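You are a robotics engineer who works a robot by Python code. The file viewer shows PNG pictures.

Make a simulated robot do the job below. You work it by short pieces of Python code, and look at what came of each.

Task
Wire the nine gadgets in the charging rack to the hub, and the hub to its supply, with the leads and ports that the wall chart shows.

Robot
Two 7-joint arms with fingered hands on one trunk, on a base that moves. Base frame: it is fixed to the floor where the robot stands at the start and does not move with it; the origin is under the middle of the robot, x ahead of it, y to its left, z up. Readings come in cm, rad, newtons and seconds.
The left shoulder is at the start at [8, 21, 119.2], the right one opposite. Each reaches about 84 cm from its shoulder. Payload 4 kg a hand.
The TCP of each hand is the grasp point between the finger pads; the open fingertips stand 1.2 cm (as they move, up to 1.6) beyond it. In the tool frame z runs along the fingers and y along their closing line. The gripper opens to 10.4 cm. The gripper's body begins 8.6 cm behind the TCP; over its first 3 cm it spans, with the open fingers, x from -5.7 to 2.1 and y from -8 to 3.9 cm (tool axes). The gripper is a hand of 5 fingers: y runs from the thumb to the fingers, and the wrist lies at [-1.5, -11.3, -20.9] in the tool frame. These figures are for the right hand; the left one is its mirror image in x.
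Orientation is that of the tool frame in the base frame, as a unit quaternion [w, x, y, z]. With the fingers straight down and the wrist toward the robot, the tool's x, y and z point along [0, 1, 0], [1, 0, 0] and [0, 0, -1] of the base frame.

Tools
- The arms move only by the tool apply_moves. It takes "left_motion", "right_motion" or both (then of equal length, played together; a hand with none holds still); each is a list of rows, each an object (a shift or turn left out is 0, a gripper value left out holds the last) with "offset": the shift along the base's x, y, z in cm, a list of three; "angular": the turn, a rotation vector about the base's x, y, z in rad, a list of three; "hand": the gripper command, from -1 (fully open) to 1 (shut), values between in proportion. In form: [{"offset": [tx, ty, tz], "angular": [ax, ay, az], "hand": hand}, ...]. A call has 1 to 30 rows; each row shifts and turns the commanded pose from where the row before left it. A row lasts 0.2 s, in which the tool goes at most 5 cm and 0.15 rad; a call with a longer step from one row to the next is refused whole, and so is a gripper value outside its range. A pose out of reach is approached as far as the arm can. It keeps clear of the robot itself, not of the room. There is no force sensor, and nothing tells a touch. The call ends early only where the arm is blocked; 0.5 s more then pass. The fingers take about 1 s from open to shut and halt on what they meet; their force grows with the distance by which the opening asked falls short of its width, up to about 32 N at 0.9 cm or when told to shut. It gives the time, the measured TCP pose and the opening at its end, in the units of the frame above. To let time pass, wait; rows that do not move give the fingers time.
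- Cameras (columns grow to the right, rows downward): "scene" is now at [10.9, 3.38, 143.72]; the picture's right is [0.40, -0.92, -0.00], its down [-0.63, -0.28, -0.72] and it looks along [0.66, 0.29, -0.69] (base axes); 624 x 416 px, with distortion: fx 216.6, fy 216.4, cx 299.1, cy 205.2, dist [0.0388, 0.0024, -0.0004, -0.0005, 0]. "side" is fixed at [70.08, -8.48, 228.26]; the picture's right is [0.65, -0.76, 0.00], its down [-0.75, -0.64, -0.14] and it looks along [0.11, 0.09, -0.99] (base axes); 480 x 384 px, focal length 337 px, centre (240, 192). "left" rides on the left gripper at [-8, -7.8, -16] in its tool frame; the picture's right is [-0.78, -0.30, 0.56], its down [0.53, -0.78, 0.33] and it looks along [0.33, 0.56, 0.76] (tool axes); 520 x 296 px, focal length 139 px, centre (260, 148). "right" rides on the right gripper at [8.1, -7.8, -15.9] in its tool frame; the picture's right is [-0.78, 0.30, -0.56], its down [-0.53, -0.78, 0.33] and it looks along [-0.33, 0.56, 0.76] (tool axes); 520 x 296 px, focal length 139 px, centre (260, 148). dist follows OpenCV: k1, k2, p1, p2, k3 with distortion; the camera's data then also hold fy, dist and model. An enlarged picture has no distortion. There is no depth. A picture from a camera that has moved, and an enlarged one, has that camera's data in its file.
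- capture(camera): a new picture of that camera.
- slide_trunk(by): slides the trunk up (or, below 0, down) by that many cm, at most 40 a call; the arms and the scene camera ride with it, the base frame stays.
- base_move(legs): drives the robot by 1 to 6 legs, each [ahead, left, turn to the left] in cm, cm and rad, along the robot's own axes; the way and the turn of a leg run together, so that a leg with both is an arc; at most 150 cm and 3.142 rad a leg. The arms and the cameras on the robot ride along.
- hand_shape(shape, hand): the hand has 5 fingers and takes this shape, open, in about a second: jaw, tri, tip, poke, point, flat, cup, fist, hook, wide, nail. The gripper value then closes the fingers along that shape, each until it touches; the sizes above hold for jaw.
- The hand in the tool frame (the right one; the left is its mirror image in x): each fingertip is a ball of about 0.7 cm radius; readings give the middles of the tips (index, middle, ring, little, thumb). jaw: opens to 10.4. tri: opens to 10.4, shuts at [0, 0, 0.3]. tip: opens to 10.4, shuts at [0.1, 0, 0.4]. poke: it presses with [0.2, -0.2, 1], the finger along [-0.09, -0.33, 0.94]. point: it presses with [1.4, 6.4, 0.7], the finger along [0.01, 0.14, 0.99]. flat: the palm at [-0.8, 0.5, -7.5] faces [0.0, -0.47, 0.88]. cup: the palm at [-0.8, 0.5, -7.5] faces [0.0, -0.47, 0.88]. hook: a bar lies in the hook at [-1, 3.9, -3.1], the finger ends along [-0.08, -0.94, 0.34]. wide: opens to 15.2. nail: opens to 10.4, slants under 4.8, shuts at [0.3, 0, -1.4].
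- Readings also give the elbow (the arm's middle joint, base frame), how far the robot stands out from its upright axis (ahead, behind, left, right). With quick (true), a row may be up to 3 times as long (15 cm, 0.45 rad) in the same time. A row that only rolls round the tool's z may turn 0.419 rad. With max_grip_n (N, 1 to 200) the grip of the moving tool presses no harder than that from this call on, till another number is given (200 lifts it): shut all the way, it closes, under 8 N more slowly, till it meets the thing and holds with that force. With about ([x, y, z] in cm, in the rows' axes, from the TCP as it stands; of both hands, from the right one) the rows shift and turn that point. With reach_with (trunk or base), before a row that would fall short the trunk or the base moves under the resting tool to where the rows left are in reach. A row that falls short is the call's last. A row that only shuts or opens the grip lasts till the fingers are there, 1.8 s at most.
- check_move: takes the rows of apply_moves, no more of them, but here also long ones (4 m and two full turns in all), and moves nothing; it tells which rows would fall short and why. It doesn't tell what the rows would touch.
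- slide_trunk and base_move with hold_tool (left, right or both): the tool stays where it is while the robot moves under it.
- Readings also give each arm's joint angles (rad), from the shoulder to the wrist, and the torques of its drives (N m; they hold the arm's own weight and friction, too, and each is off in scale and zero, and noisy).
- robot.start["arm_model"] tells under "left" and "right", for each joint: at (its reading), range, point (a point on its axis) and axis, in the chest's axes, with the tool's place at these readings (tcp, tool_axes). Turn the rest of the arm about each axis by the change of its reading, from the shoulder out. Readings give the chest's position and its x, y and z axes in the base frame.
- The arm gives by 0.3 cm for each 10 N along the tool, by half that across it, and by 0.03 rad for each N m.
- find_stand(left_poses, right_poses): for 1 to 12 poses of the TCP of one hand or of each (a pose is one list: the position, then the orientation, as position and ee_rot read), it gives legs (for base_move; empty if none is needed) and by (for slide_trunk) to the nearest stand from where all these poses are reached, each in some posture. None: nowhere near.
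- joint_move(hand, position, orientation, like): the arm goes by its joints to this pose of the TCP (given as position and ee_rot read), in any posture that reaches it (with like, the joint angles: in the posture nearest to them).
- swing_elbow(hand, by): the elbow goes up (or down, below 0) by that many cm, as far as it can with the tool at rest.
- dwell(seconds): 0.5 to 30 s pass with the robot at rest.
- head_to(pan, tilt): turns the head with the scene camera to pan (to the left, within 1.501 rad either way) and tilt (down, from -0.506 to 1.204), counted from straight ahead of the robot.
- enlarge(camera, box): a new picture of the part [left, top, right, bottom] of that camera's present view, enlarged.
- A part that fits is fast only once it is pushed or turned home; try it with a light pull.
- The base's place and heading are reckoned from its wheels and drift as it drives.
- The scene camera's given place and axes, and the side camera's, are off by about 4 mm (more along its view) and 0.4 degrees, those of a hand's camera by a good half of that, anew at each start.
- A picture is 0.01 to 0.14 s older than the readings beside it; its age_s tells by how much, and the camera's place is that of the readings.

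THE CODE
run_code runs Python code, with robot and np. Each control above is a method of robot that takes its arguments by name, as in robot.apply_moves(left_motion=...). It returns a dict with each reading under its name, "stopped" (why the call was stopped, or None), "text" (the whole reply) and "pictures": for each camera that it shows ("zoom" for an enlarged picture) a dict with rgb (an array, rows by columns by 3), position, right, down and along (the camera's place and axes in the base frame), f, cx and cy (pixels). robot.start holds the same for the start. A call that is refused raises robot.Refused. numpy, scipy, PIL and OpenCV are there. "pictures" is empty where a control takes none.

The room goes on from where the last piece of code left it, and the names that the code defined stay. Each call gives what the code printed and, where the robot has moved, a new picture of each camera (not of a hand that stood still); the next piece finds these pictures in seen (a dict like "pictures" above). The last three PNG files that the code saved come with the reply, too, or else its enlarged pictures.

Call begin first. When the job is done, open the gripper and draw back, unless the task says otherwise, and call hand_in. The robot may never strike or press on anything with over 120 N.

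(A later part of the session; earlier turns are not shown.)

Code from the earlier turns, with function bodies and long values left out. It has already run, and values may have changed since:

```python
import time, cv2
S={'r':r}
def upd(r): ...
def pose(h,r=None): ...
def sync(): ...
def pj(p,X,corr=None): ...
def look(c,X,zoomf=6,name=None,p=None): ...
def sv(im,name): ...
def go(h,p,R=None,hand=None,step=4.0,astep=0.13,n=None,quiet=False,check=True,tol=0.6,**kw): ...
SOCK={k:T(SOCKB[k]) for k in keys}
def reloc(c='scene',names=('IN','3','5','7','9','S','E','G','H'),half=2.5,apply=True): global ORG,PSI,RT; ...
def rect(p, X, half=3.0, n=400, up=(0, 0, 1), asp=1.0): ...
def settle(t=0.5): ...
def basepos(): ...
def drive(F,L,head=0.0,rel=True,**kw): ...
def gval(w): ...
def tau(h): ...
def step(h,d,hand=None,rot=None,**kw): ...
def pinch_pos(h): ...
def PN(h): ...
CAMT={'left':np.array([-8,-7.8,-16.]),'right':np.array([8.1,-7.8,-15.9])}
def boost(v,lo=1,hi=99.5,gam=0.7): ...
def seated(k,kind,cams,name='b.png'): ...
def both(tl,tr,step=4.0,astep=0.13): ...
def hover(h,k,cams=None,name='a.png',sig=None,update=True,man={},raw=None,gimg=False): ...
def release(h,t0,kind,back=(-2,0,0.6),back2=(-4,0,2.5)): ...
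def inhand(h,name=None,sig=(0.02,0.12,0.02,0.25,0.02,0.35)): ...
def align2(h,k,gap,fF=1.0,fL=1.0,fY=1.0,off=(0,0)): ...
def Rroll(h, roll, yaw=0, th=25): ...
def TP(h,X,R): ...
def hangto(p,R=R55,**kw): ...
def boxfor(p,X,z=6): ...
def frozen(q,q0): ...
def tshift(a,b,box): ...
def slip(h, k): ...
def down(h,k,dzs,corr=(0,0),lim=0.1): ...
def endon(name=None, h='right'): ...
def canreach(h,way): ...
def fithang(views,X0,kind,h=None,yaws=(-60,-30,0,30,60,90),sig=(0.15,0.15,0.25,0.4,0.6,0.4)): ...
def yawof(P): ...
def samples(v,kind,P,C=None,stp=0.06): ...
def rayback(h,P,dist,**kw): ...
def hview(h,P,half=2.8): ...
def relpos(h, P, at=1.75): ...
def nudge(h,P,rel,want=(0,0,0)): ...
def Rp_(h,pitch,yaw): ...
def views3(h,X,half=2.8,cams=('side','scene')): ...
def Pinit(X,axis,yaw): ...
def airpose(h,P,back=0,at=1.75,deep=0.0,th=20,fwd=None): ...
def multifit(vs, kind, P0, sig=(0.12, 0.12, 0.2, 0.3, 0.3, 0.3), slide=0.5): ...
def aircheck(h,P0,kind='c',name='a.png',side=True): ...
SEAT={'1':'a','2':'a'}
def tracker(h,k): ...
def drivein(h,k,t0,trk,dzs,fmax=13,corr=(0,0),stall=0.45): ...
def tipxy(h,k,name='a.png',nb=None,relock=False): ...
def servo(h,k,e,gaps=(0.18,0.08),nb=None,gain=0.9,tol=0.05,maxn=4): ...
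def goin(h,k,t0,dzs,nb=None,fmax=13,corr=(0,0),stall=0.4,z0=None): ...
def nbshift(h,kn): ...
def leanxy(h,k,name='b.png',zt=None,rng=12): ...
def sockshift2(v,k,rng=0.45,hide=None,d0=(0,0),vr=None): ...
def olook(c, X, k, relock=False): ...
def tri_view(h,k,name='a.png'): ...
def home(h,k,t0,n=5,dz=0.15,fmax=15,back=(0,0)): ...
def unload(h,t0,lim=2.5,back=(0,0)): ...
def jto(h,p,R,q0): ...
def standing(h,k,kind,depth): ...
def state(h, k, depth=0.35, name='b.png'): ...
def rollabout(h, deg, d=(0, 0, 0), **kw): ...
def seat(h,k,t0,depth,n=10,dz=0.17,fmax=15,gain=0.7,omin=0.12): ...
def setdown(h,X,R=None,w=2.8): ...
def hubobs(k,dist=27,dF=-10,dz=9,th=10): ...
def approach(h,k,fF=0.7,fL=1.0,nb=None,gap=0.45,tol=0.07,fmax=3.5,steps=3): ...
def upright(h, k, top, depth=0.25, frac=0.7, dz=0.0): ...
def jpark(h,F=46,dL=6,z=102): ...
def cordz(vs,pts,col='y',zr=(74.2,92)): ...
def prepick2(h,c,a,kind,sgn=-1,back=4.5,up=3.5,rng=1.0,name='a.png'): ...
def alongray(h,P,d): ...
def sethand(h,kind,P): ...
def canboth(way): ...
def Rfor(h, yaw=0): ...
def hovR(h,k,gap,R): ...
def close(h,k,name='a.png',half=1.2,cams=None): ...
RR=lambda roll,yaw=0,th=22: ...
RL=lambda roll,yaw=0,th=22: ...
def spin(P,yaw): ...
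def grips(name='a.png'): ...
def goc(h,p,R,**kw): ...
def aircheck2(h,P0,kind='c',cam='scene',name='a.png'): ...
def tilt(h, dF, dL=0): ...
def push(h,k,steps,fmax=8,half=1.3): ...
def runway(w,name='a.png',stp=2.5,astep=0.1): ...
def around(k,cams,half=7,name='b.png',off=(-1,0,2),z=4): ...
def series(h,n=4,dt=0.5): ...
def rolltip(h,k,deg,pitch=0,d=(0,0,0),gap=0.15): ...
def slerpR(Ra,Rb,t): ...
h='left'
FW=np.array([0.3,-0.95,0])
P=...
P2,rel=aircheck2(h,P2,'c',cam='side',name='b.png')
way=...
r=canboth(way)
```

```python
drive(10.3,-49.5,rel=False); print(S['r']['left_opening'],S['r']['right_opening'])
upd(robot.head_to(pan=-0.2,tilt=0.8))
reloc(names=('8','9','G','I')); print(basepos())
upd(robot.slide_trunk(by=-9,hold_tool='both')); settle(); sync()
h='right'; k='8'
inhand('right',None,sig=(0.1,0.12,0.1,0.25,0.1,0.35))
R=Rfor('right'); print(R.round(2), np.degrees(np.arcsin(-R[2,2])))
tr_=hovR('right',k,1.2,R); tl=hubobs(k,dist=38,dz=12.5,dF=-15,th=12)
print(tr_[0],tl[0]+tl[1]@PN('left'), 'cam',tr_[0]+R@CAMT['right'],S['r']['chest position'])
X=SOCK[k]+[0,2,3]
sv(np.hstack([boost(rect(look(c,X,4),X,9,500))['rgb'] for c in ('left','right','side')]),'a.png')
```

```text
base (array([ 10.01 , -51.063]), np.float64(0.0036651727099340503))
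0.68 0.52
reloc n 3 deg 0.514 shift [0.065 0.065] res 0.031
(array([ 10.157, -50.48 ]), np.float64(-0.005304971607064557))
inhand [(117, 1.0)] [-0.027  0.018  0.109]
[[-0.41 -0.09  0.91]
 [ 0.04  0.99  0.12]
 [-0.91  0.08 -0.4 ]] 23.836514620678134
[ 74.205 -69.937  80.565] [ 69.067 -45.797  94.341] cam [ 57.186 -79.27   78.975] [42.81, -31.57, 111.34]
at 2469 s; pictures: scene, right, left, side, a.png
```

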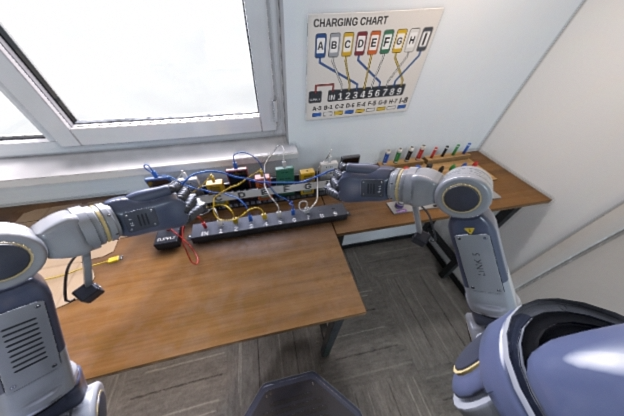

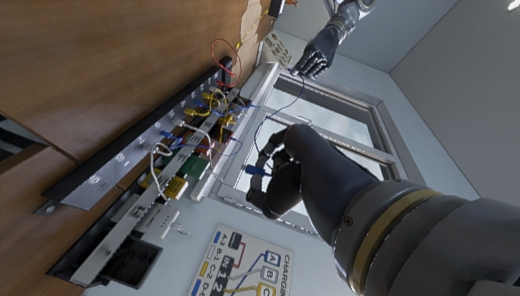

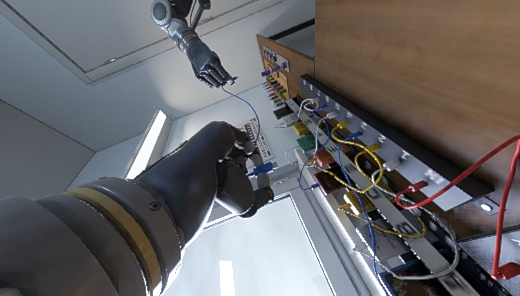

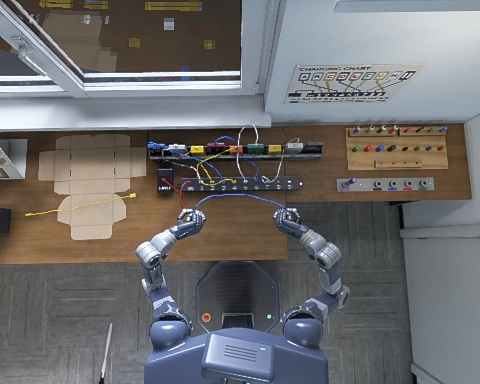

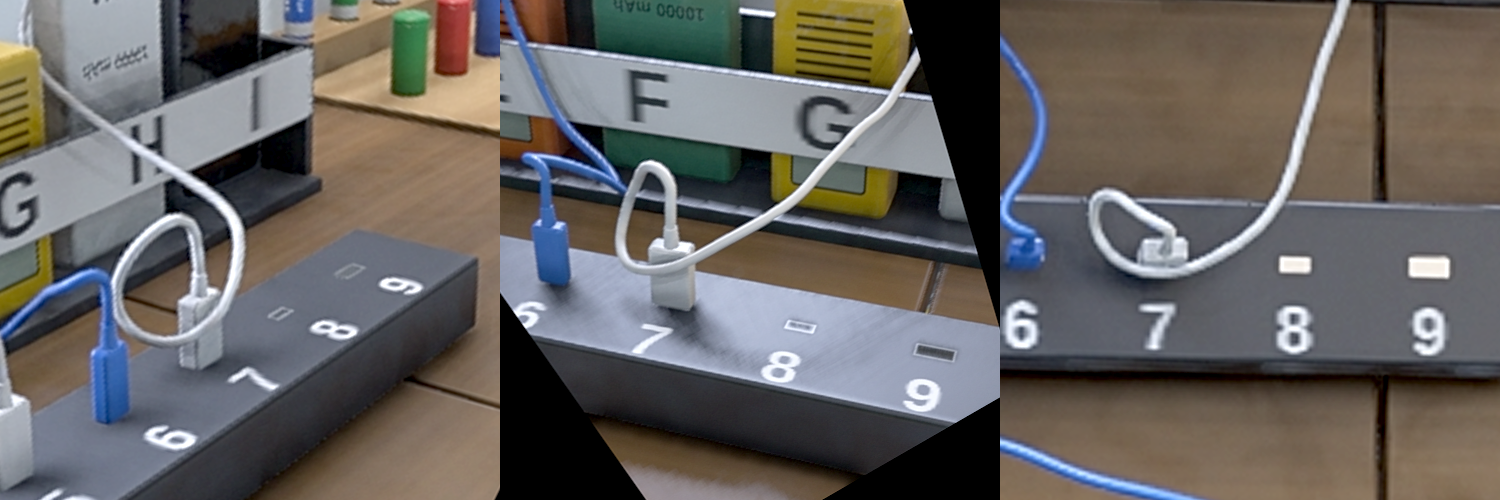

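```python
tl=hubobs(k,dist=38,dz=12.5,dF=-15,th=12)
both((tl[0]+[-4,3,3],tl[1]),(tr_[0]+[-7,-1.5,7],R),step=3)
both(tl,(tr_[0]+[-4.5,-1.5,0.2],R),step=2)
go(h,tr_[0]+[0,0,0.1],R,step=1.2); settle(); print(S['r']['right_elbow'])
inhand(h,None,sig=(0.05,0.12,0.05,0.25,0.05,0.35))
P=hover('right',k,sig=(0.1,0.1,0.05,0.3,0.3,0.3))
```

```text
left p [ 66.457 -43.307  97.46 ] err [0.063 0.109 0.205] rot err deg [-0.325 -0.047 -0.034] open 0.68 q [ 0.611  0.552 -0.621  1.731  1.424 -1.164 -2.264]
right p [ 67.096 -71.544  87.61 ] err [-0.109 -0.107  0.045] rot err deg [-0.283  0.167 -0.087] open 0.53 q [ 1.141  0.49  -0.969  1.667 -1.714  1.07   0.934]
left p [ 70.484 -46.371  94.3  ] err [0.09  0.044 0.045] rot err deg [-0.325 -0.047 -0.034] open 0.68 q [ 0.492  0.59  -0.628  1.545  1.438 -1.044 -2.375]
right p [ 69.726 -71.495  80.64 ] err [ 0.021 -0.058 -0.125] rot err deg [-0.254  0.15   0.056] open 0.53 q [ 1.059  0.461 -0.96   1.433 -1.63   0.984  0.682]
right p [ 74.253 -69.959  80.63 ] err [ 0.049 -0.022 -0.035] rot err deg [-0.283  0.167 -0.087] open 0.53 q [ 0.874  0.586 -0.922  1.274 -1.552  0.874  0.675]
[78.39, -44.19, 86.04]
inhand [(120, 1.0)] [-0.019 -0.003 -0.095]
  right ref score 0.85 shift cm [-0.051  0.041]
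  left ref score 0.95 shift cm [-0.075 -0.024]
  fit [(105, 1.0), (75, 0.79)] moved [-0.2   -0.172  0.048] opening 0.52
tip-sock [-0.201 -0.215  1.393]  lean of tip F -3.1 L -0.4 yaw 2.2
at 2474 s; pictures: scene, right, left, side, a.png
```

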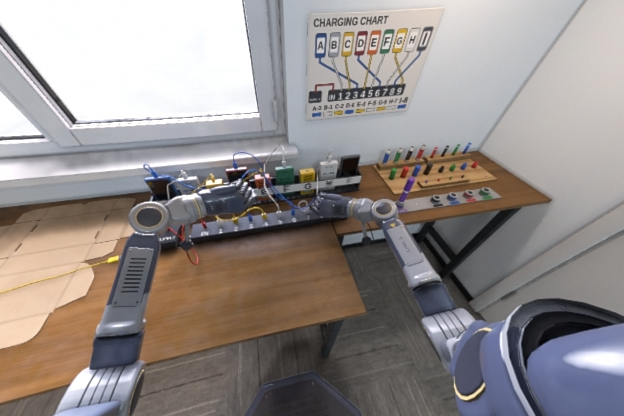

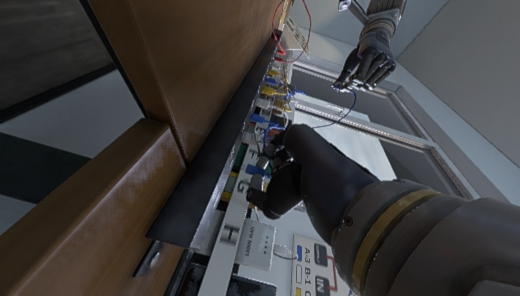

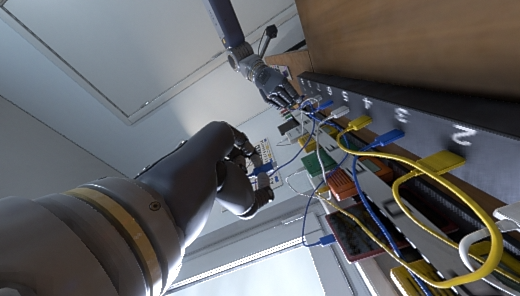

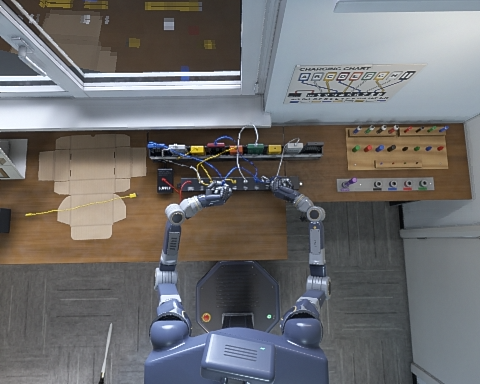

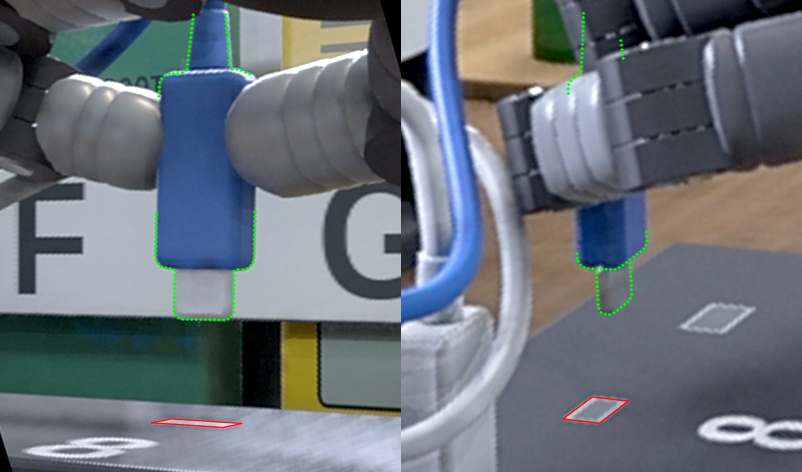

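```python
step(h,[0,0,0],hand=1.0,max_grip_n=11); settle()
align2(h,k,0.7,fF=0.7); inhand(h,None,sig=(0.03,0.1,0.03,0.25,0.03,0.35))
P=hover('right',k,sig=(0.08,0.08,0.05,0.3,0.3,0.3),name='b.png')
e=tipxy(h,k,lockrng=0.25,relock=True); print(e,(pose(h)[0]+pose(h)[1]@CAMT[h]).round(1))
```

```text
inhand [(103, 0.93)] [ 0.015 -0.012  0.007]
  right ref score 0.6 shift cm [0.19 0.21]
  left ref score 0.89 shift cm [-0.075 -0.023]
  fit [(107, 0.91), (64, 0.61)] moved [-0.145  0.141  0.204] opening 0.52
tip-sock [-0.09   0.103  0.869]  lean of tip F -1.5 L -1.9 yaw 2.5
  own lock 0.62 [0.104 0.204]
  observer lock 0.88 [-0.073 -0.022]
tip offset F -0.051 L 0.025 gap own 0.91 obs 0.69 match 0.93 0.97
[-0.051  0.025  0.686] [ 57.1 -78.4  77.6]
at 2476 s; pictures: scene, right, side, b.png, a.png
```

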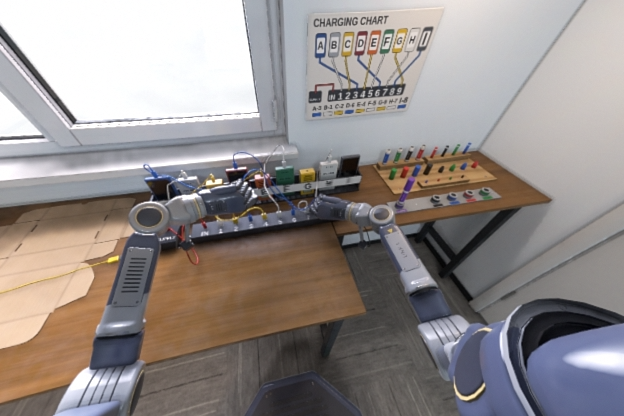

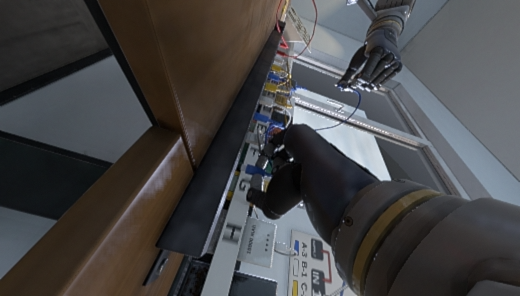

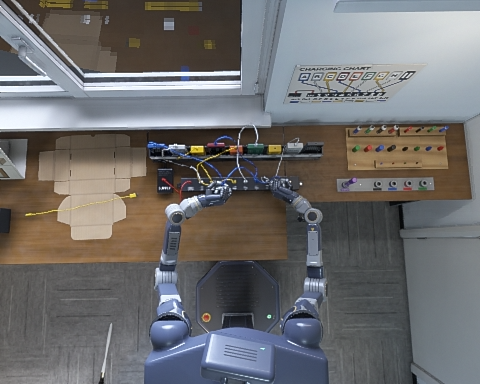

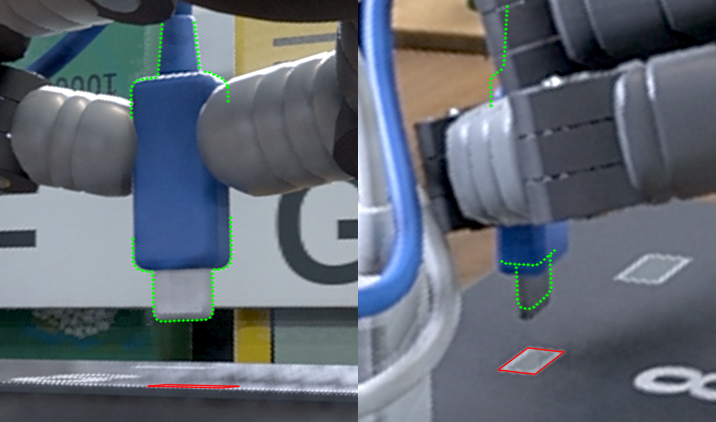

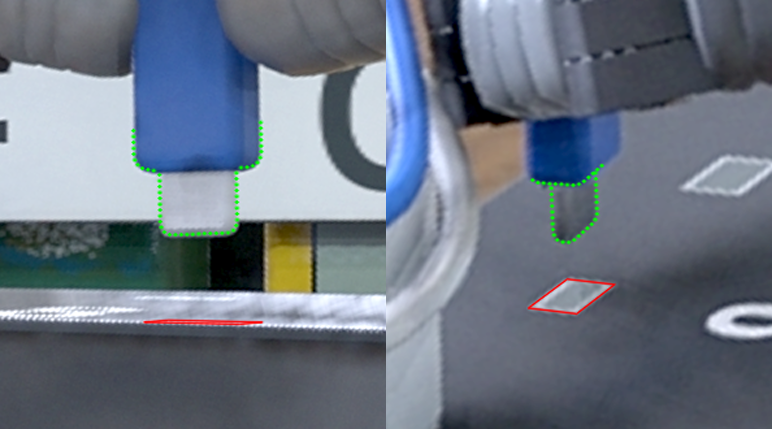

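```python
e=tipxy(h,k,lockrng=0.25,nb='7',name='a.png'); print(e)
X=SOCK[k]+[0,1.5,0.8]; v=boost(rect(look('right',X,4),X,6,900,asp=1.0)); im=v['rgb'].copy()
for kk in ('6','7','8','9'):
    u=pj(v,SOCK[kk]); cv2.drawMarker(im,(int(u[0]),int(u[1])),(255,0,0),cv2.MARKER_CROSS,8,1)
sv(im[250:650],'b.png')
```

```text
tip offset F 0.010 L -0.130 gap own 0.82 obs 0.64 match 0.95 1.0
[ 0.01  -0.13   0.636]
at 2476 s; pictures: a.png, b.png
```

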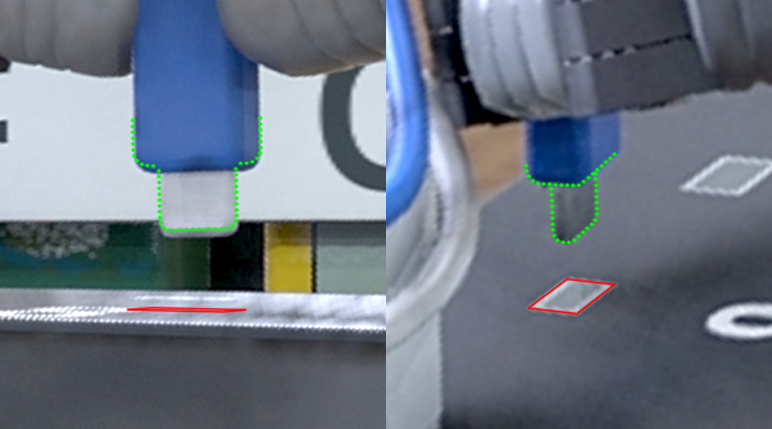

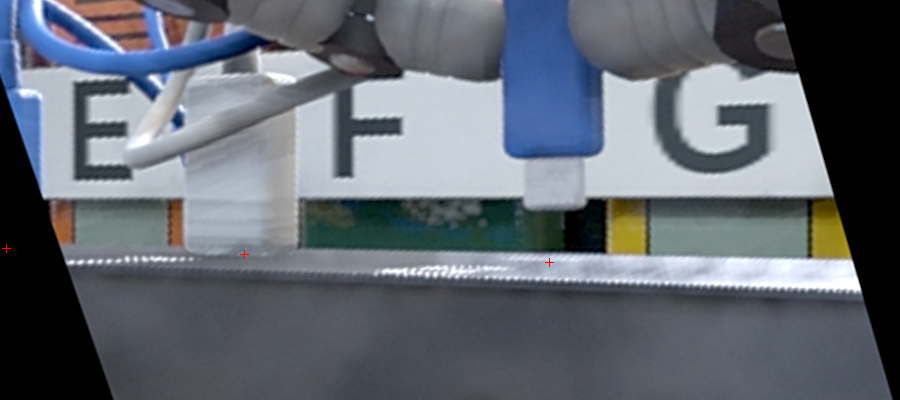

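```python
e=servo(h,k,e,gaps=(0.3,0.2,0.13),gain=0.7,nb='7'); print(e); close(h,k,name='b.png')
```

```text
tip offset F 0.011 L -0.042 gap own 0.37 obs 0.33 match 0.85 1.0
tip offset F -0.036 L 0.030 gap own 0.49 obs 0.21 match 0.82 1.0
tip offset F -0.021 L 0.039 gap own 0.18 obs 0.11 match 0.84 1.0
[-0.021  0.039  0.108]
at 2478 s; pictures: scene, right, side, a.png, b.png
```

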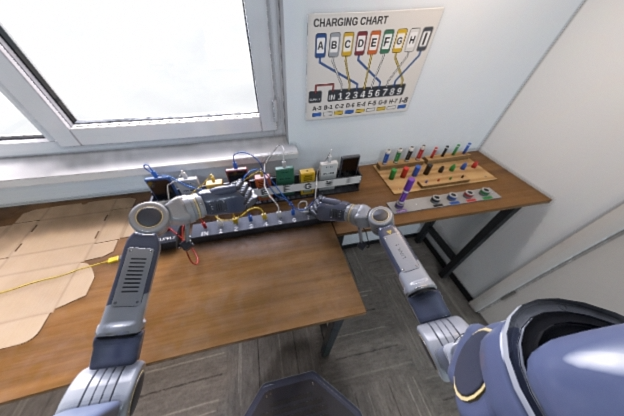

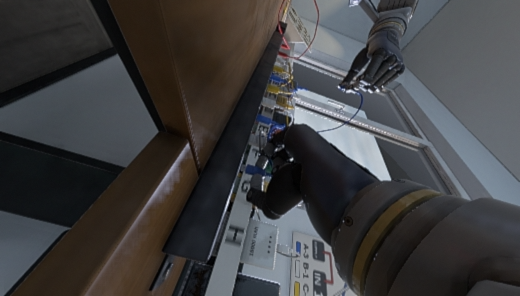

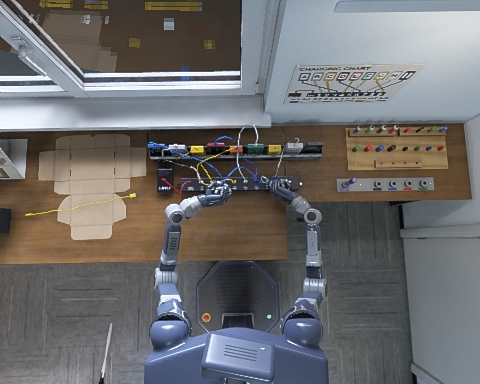

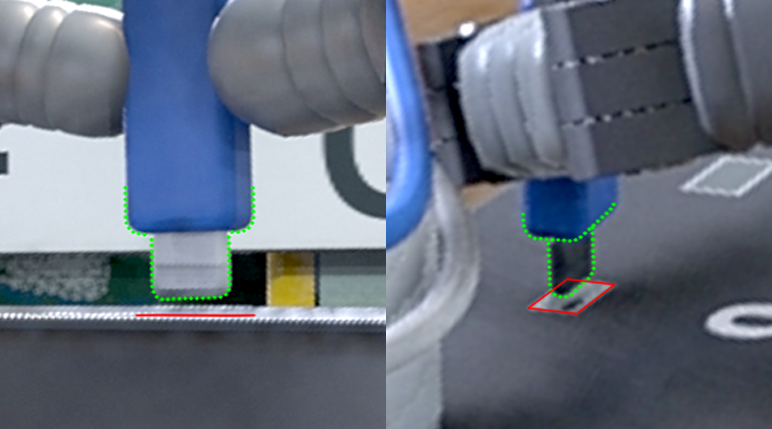

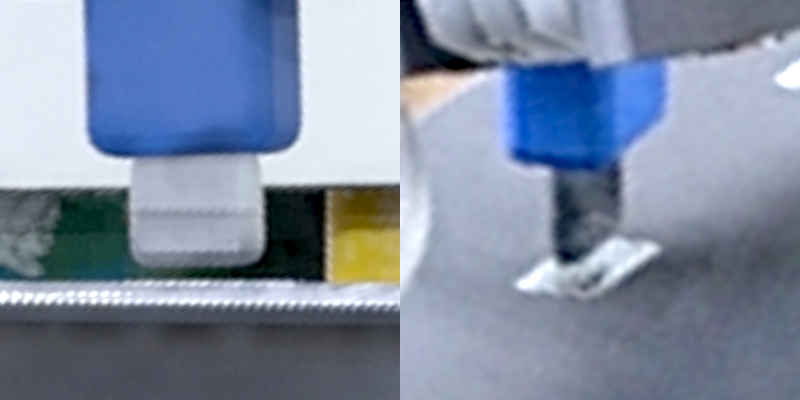

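```python
t0=tau(h); S['dep']=0.1
push(h,k,[[0.01,-0.02,-0.16],[0,0,-0.15],[0,0,-0.15],[0,0,-0.15]],fmax=5)
```

```text
[-1.1 -0.1  1.5] 0.52 (array([ 2.8, -0.3]), -0.01) pinch [ 0.06 -0.05  2.37]
[-0.3  0.2  2.7] 0.52 (array([1.5, 0.2]), 0.09) pinch [ 0.03 -0.05  2.17]
[-0.4  0.2  3.6] 0.52 (array([1.2, 1.1]), 0.13) pinch [-0.   -0.04  2.13]
[-1.2  0.1  5.7] 0.52 (array([1.3, 3.5]), 0.18) pinch [-0.02 -0.02  2.07]
at 2479 s; pictures: scene, right, side, a.png
```

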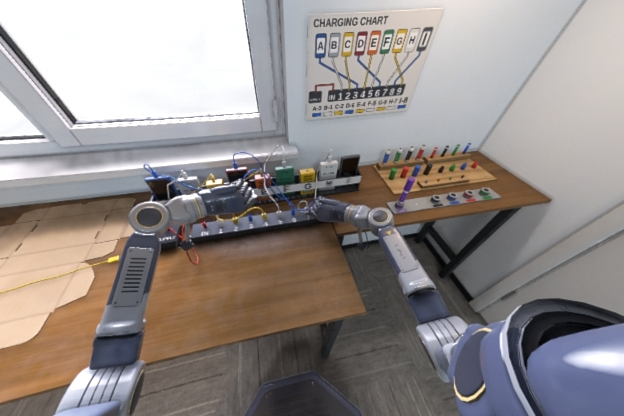

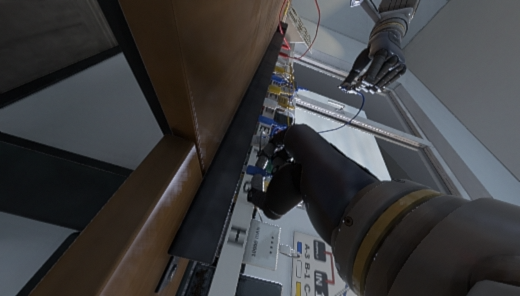

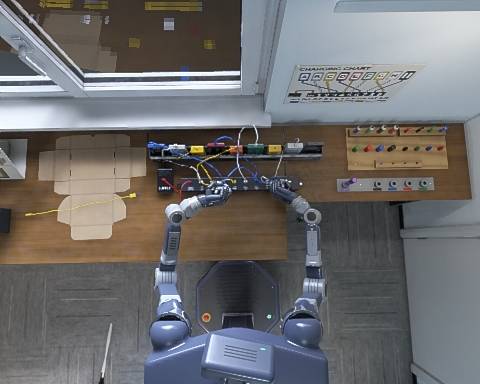

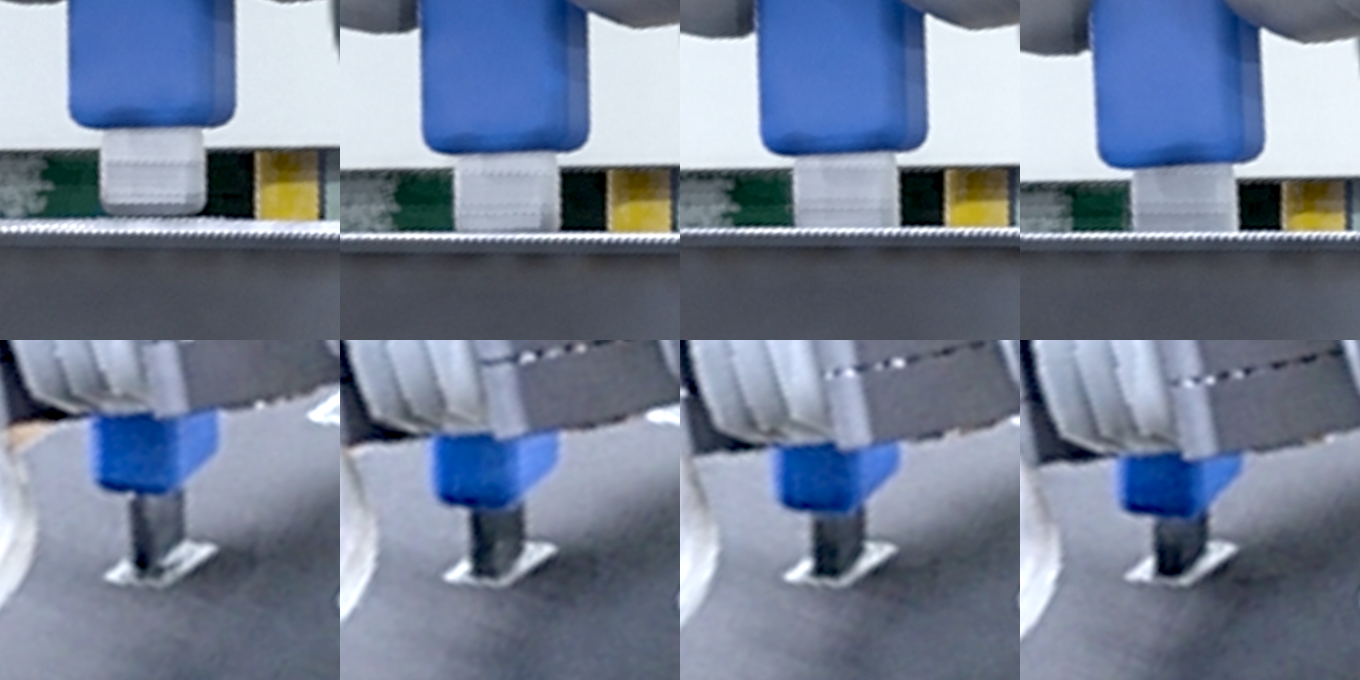

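```python
step(h,[0,0,0],hand=1.0,max_grip_n=19); settle()
push(h,k,[[0.0,-0.06,-0.16],[0,-0.04,-0.16],[0,0,-0.16],[0,0,-0.16]],fmax=13)
```

```text
[-1.6  0.6  6.6] 0.53 (array([-1.6,  4.2]), 0.25) pinch [-0.1   0.07  2.03]
[0.1 1.4 7.1] 0.53 (array([-2.9,  4.7]), 0.3) pinch [-0.03  0.19  1.8 ]
[0.9 1.  4.4] 0.49 (array([-9.6,  5.2]), 0.62) pinch [-0.22 -0.12  1.47]
[-0.5  0.2  6. ] 0.45 (array([ 1.6, 10.9]), 0.6) pinch [-0.24 -0.11  1.46]
at 2482 s; pictures: scene, right, side, a.png
```

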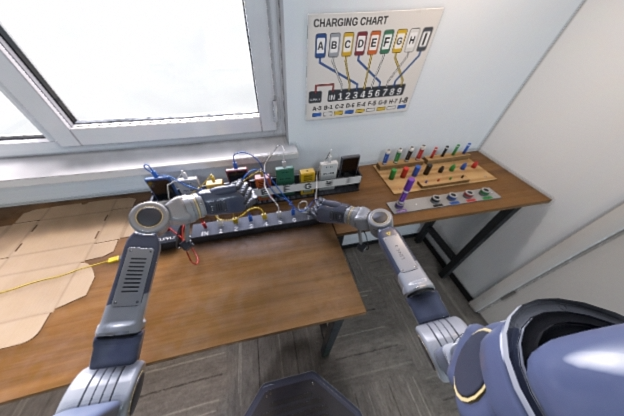

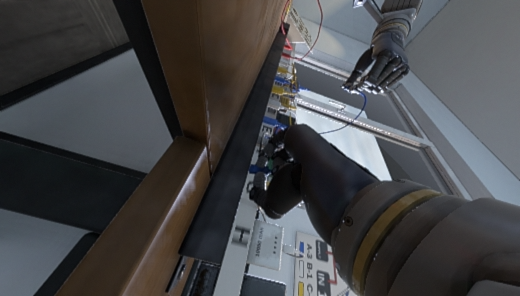

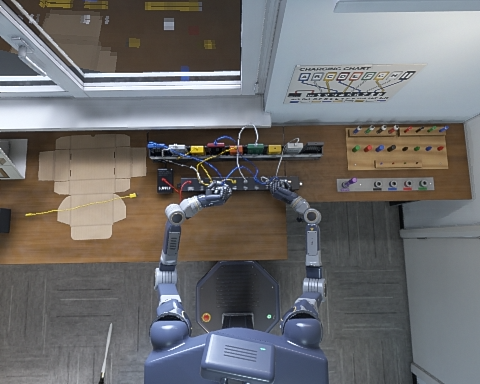

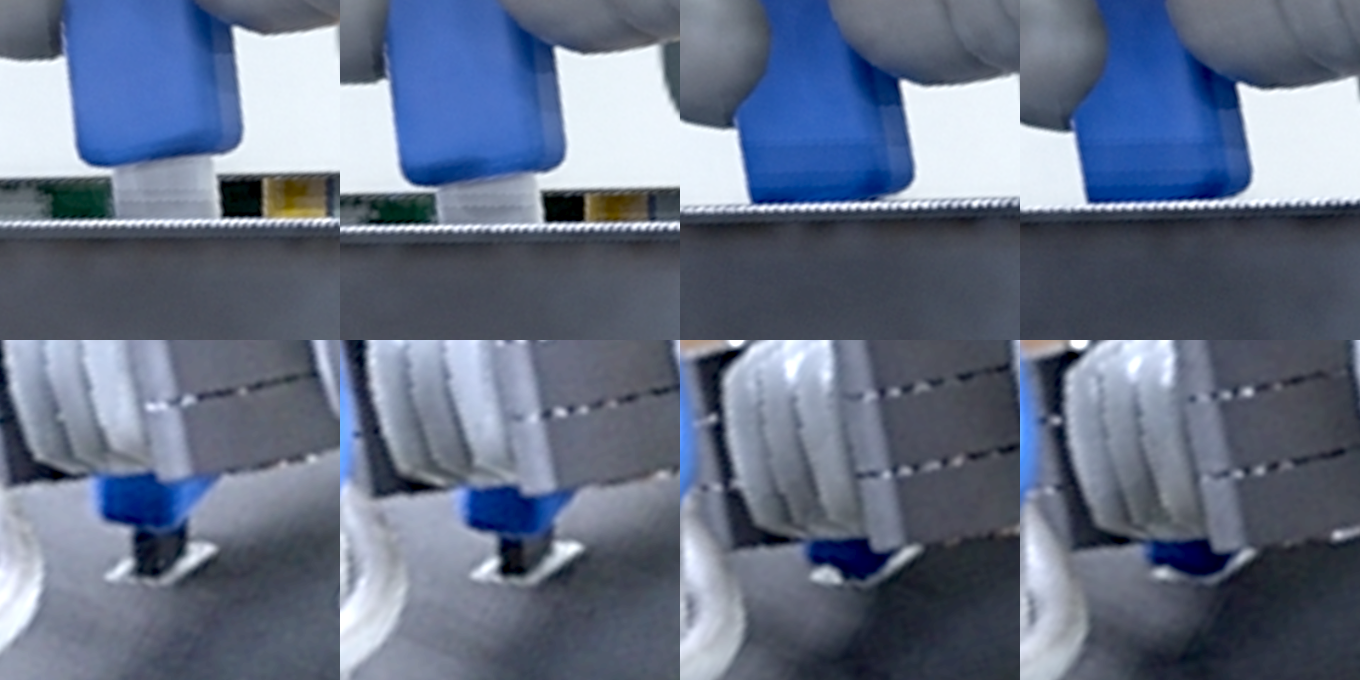

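```python
close(h,k,name='c.png',half=2.2)
unload(h,t0)
step(h,[0,0,0],hand=gval(1.8)); settle()
step(h,[0,0,0.5],n=2); settle()
close(h,k,name='a.png',half=2.2)
```

```text
at 2486 s; pictures: scene, right, side, c.png, a.png
```

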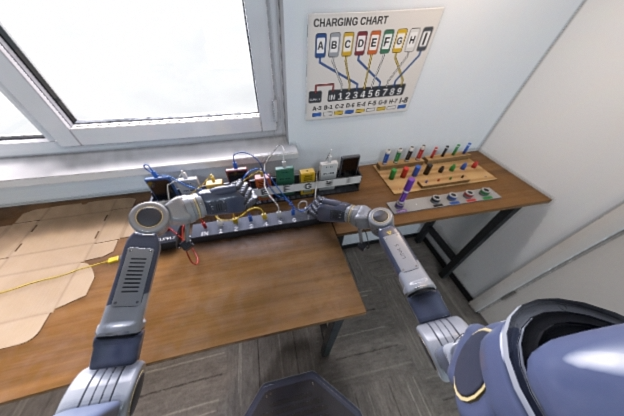

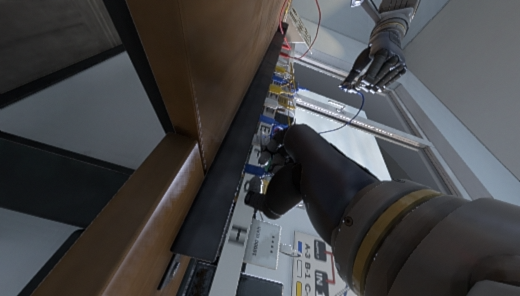

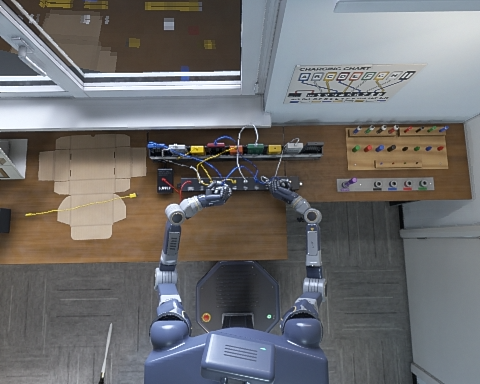

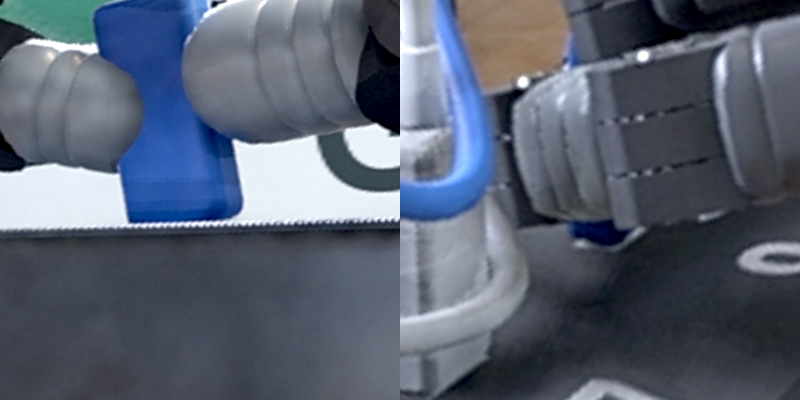

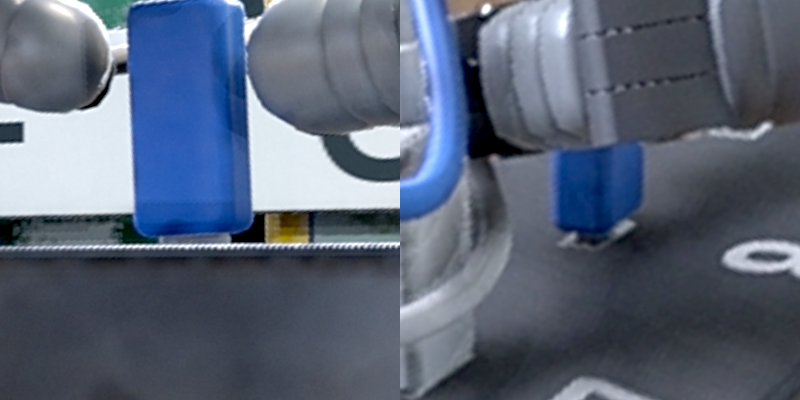

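```python
P,rel=standing(h,k,'c',0.52); print((pinch_pos(h)-SOCK[k]).round(2))
X=pinch_pos(h); w=boost(rect(look('side',X,6),X,2.8,420)); sv(w['rgb'],'a.png')
```

```text
own fit [(89, 1.0)] rel [0.03 0.1  0.  ] at [0.02 0.12 0.07]
[0.01 0.07 1.86]
at 2486 s; pictures: b.png, a.png
```

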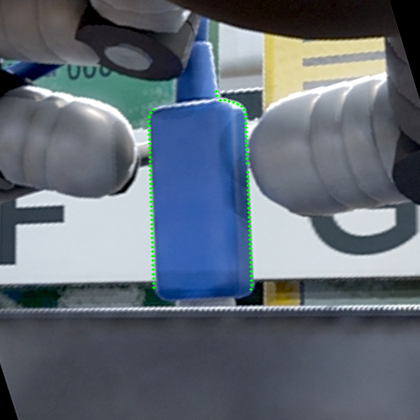

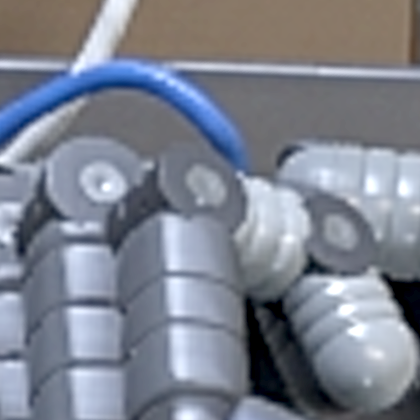

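```python
step(h,[0.1,0.0,-0.05],n=2); settle()
step(h,[0,0,0],hand=1.0,max_grip_n=3); settle(); o1=S['r'][h+'_opening']
step(h,[0,0,0],hand=1.0,max_grip_n=18); settle(); print(o1,S['r'][h+'_opening'])
close(h,k,name='b.png',half=2.2)
t0=tau(h); S['dep']=0.52
push(h,k,[[0.0,-0.03,-0.18],[0,-0.03,-0.18],[0,0,-0.18],[0,0,-0.18]],fmax=13)
```

```text
0.76 0.59
[1.2 1.6 2.9] 0.59 (array([-1.2,  1.6]), 0.53) pinch [-0.11 -0.01  1.92]
[-0.8  0.7  5.3] 0.59 (array([-2.5,  1. ]), 0.53) pinch [-0.12 -0.    1.88]
[1.  2.2 8. ] 0.6 (array([-1.5,  2.6]), 0.56) pinch [-0.04 -0.03  1.86]
[-0.9  1.4  9.2] 0.6 (array([-1.5,  2.6]), 0.61) pinch [ 0.1  -0.07  1.78]
at 2491 s; pictures: scene, right, side, b.png, a.png
```

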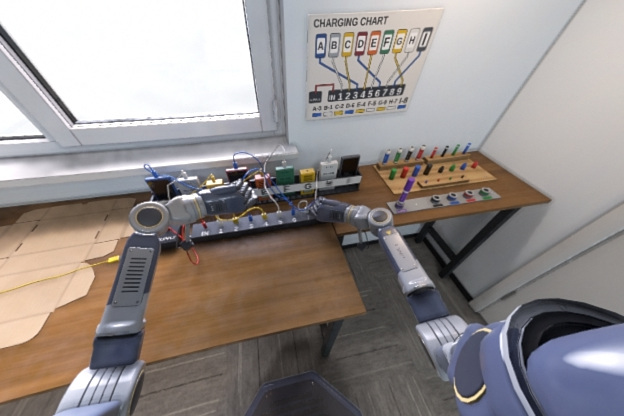

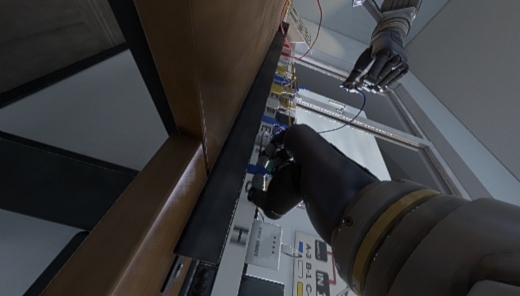

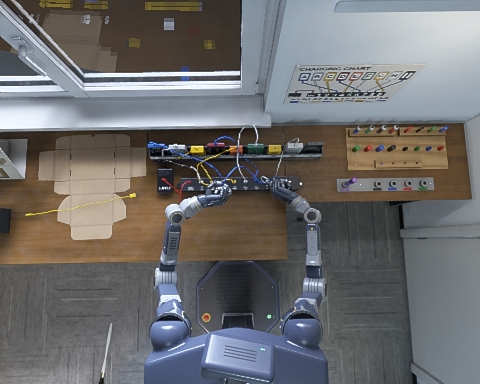

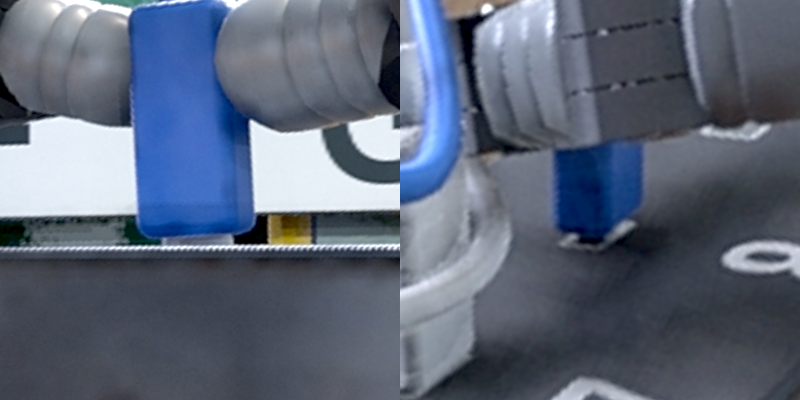

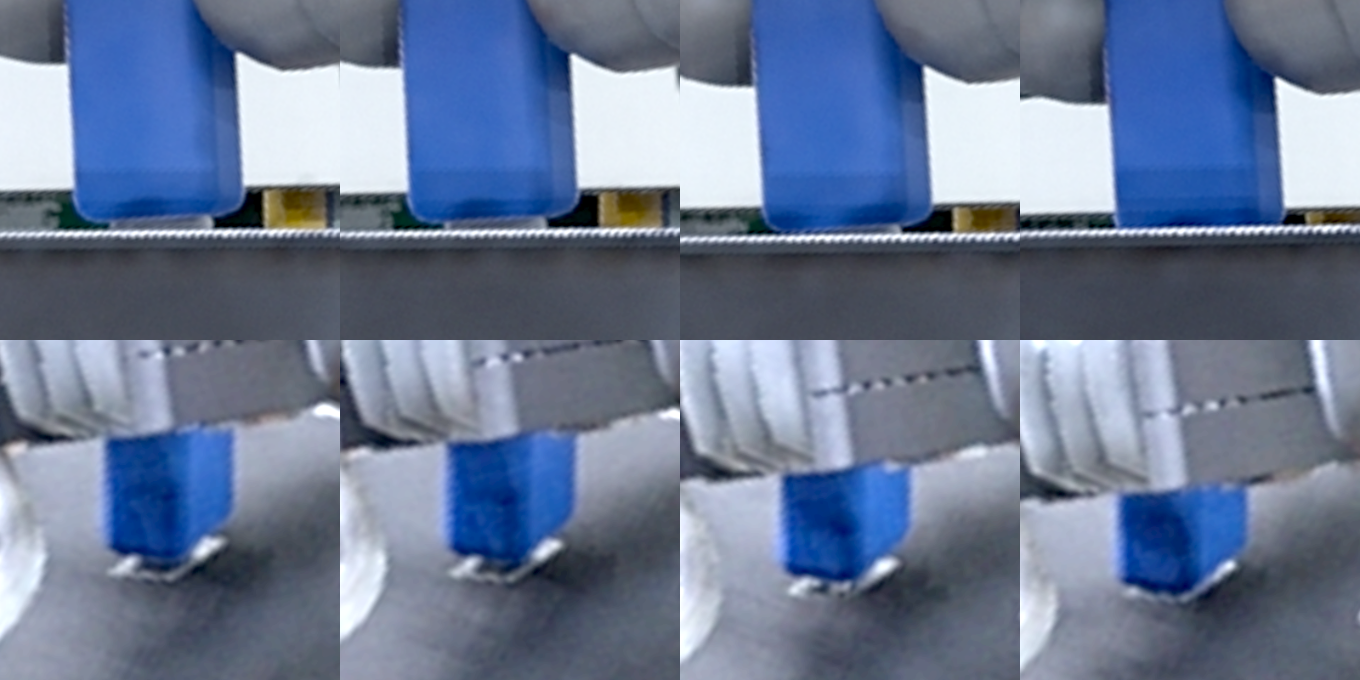

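```python
step(h,[0,0,0],hand=1.0,max_grip_n=22); settle()
push(h,k,[[0.0,-0.06,-0.17],[0,-0.04,-0.17],[0,0,-0.17],[0,0,-0.17]],fmax=13.5)
```

```text
[0.2 2.4 9.6] 0.57 (array([2.9, 4.9]), 0.6) pinch [ 0.16 -0.01  1.68]
[-0.4  2.2 11.7] 0.57 (array([6.5, 6.8]), 0.6) pinch [0.02 0.07 1.61]
[ 0.5  2.7 12.6] 0.57 (array([7. , 6.9]), 0.6) pinch [0.   0.12 1.61]
[-0.4  2.2 13.5] 0.57 (array([9.6, 8.4]), 0.6) pinch [0.06 0.08 1.34]
at 2494 s; pictures: scene, right, side, a.png
```

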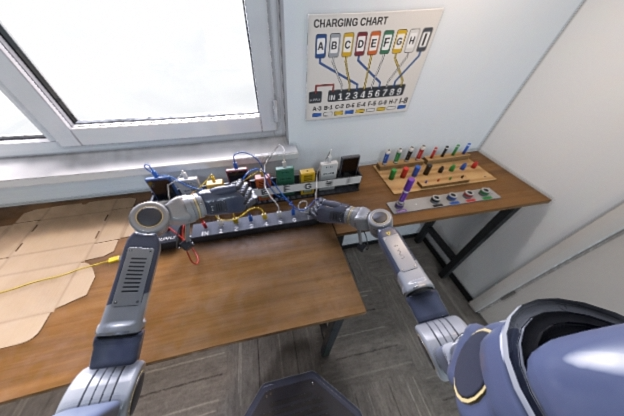

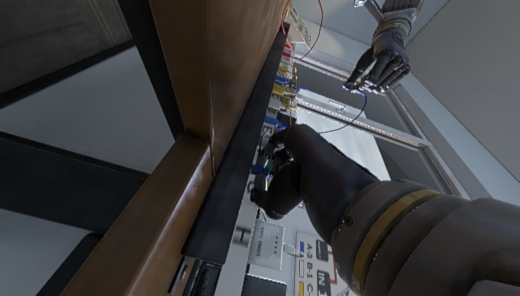

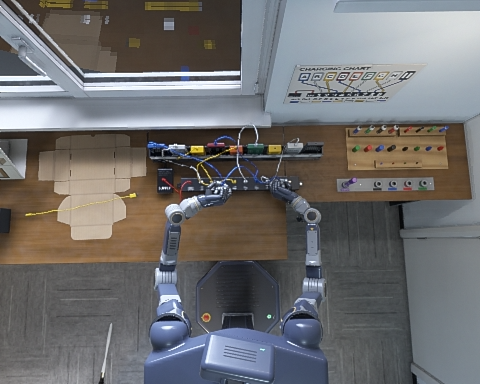

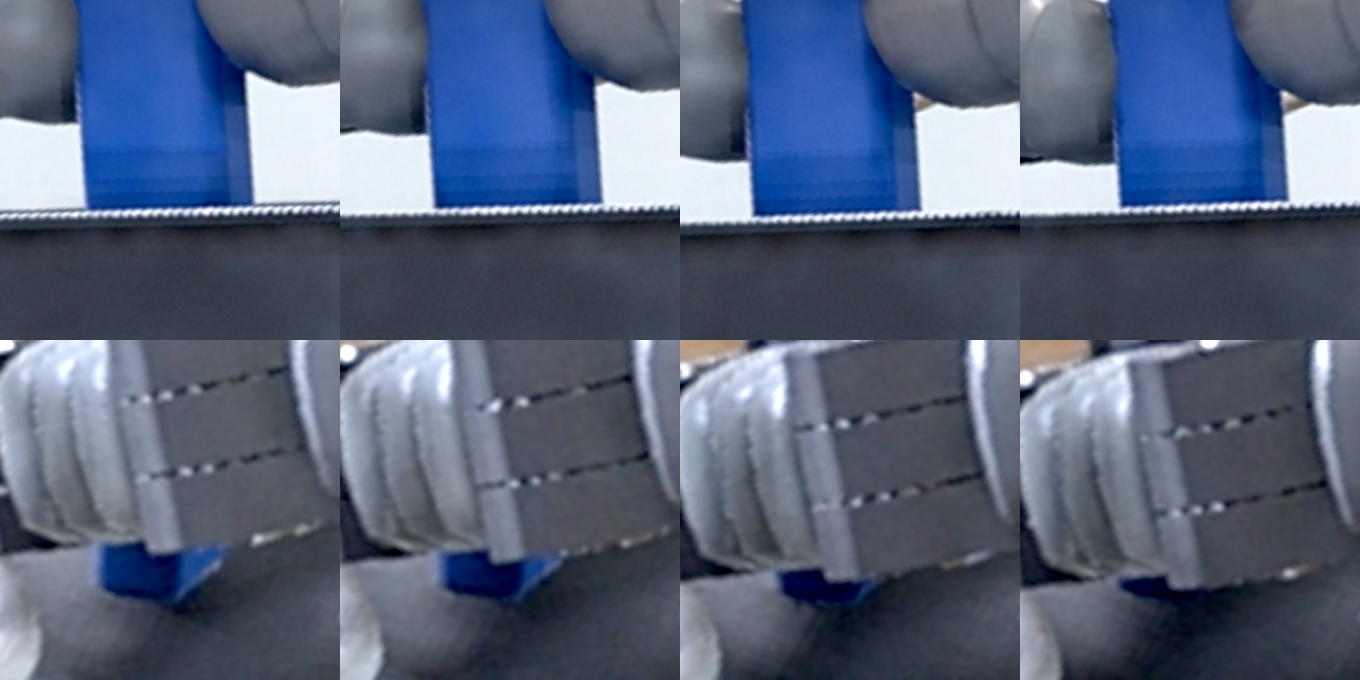

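```python
release(h,t0,'c',back=(-2,-0.2,0.8),back2=(-5,-1,3)); SEAT['8']='c'
seated('8','c',('right','left','scene'),name='b.png')
X=np.array([75,-60,84.]); sv(np.hstack([boost(rect(look(c,X,4),X,14,560))['rgb'] for c in ('scene','side','left')]),'a.png')
```

```text
at 2499 s; pictures: scene, right, side, b.png, a.png
```

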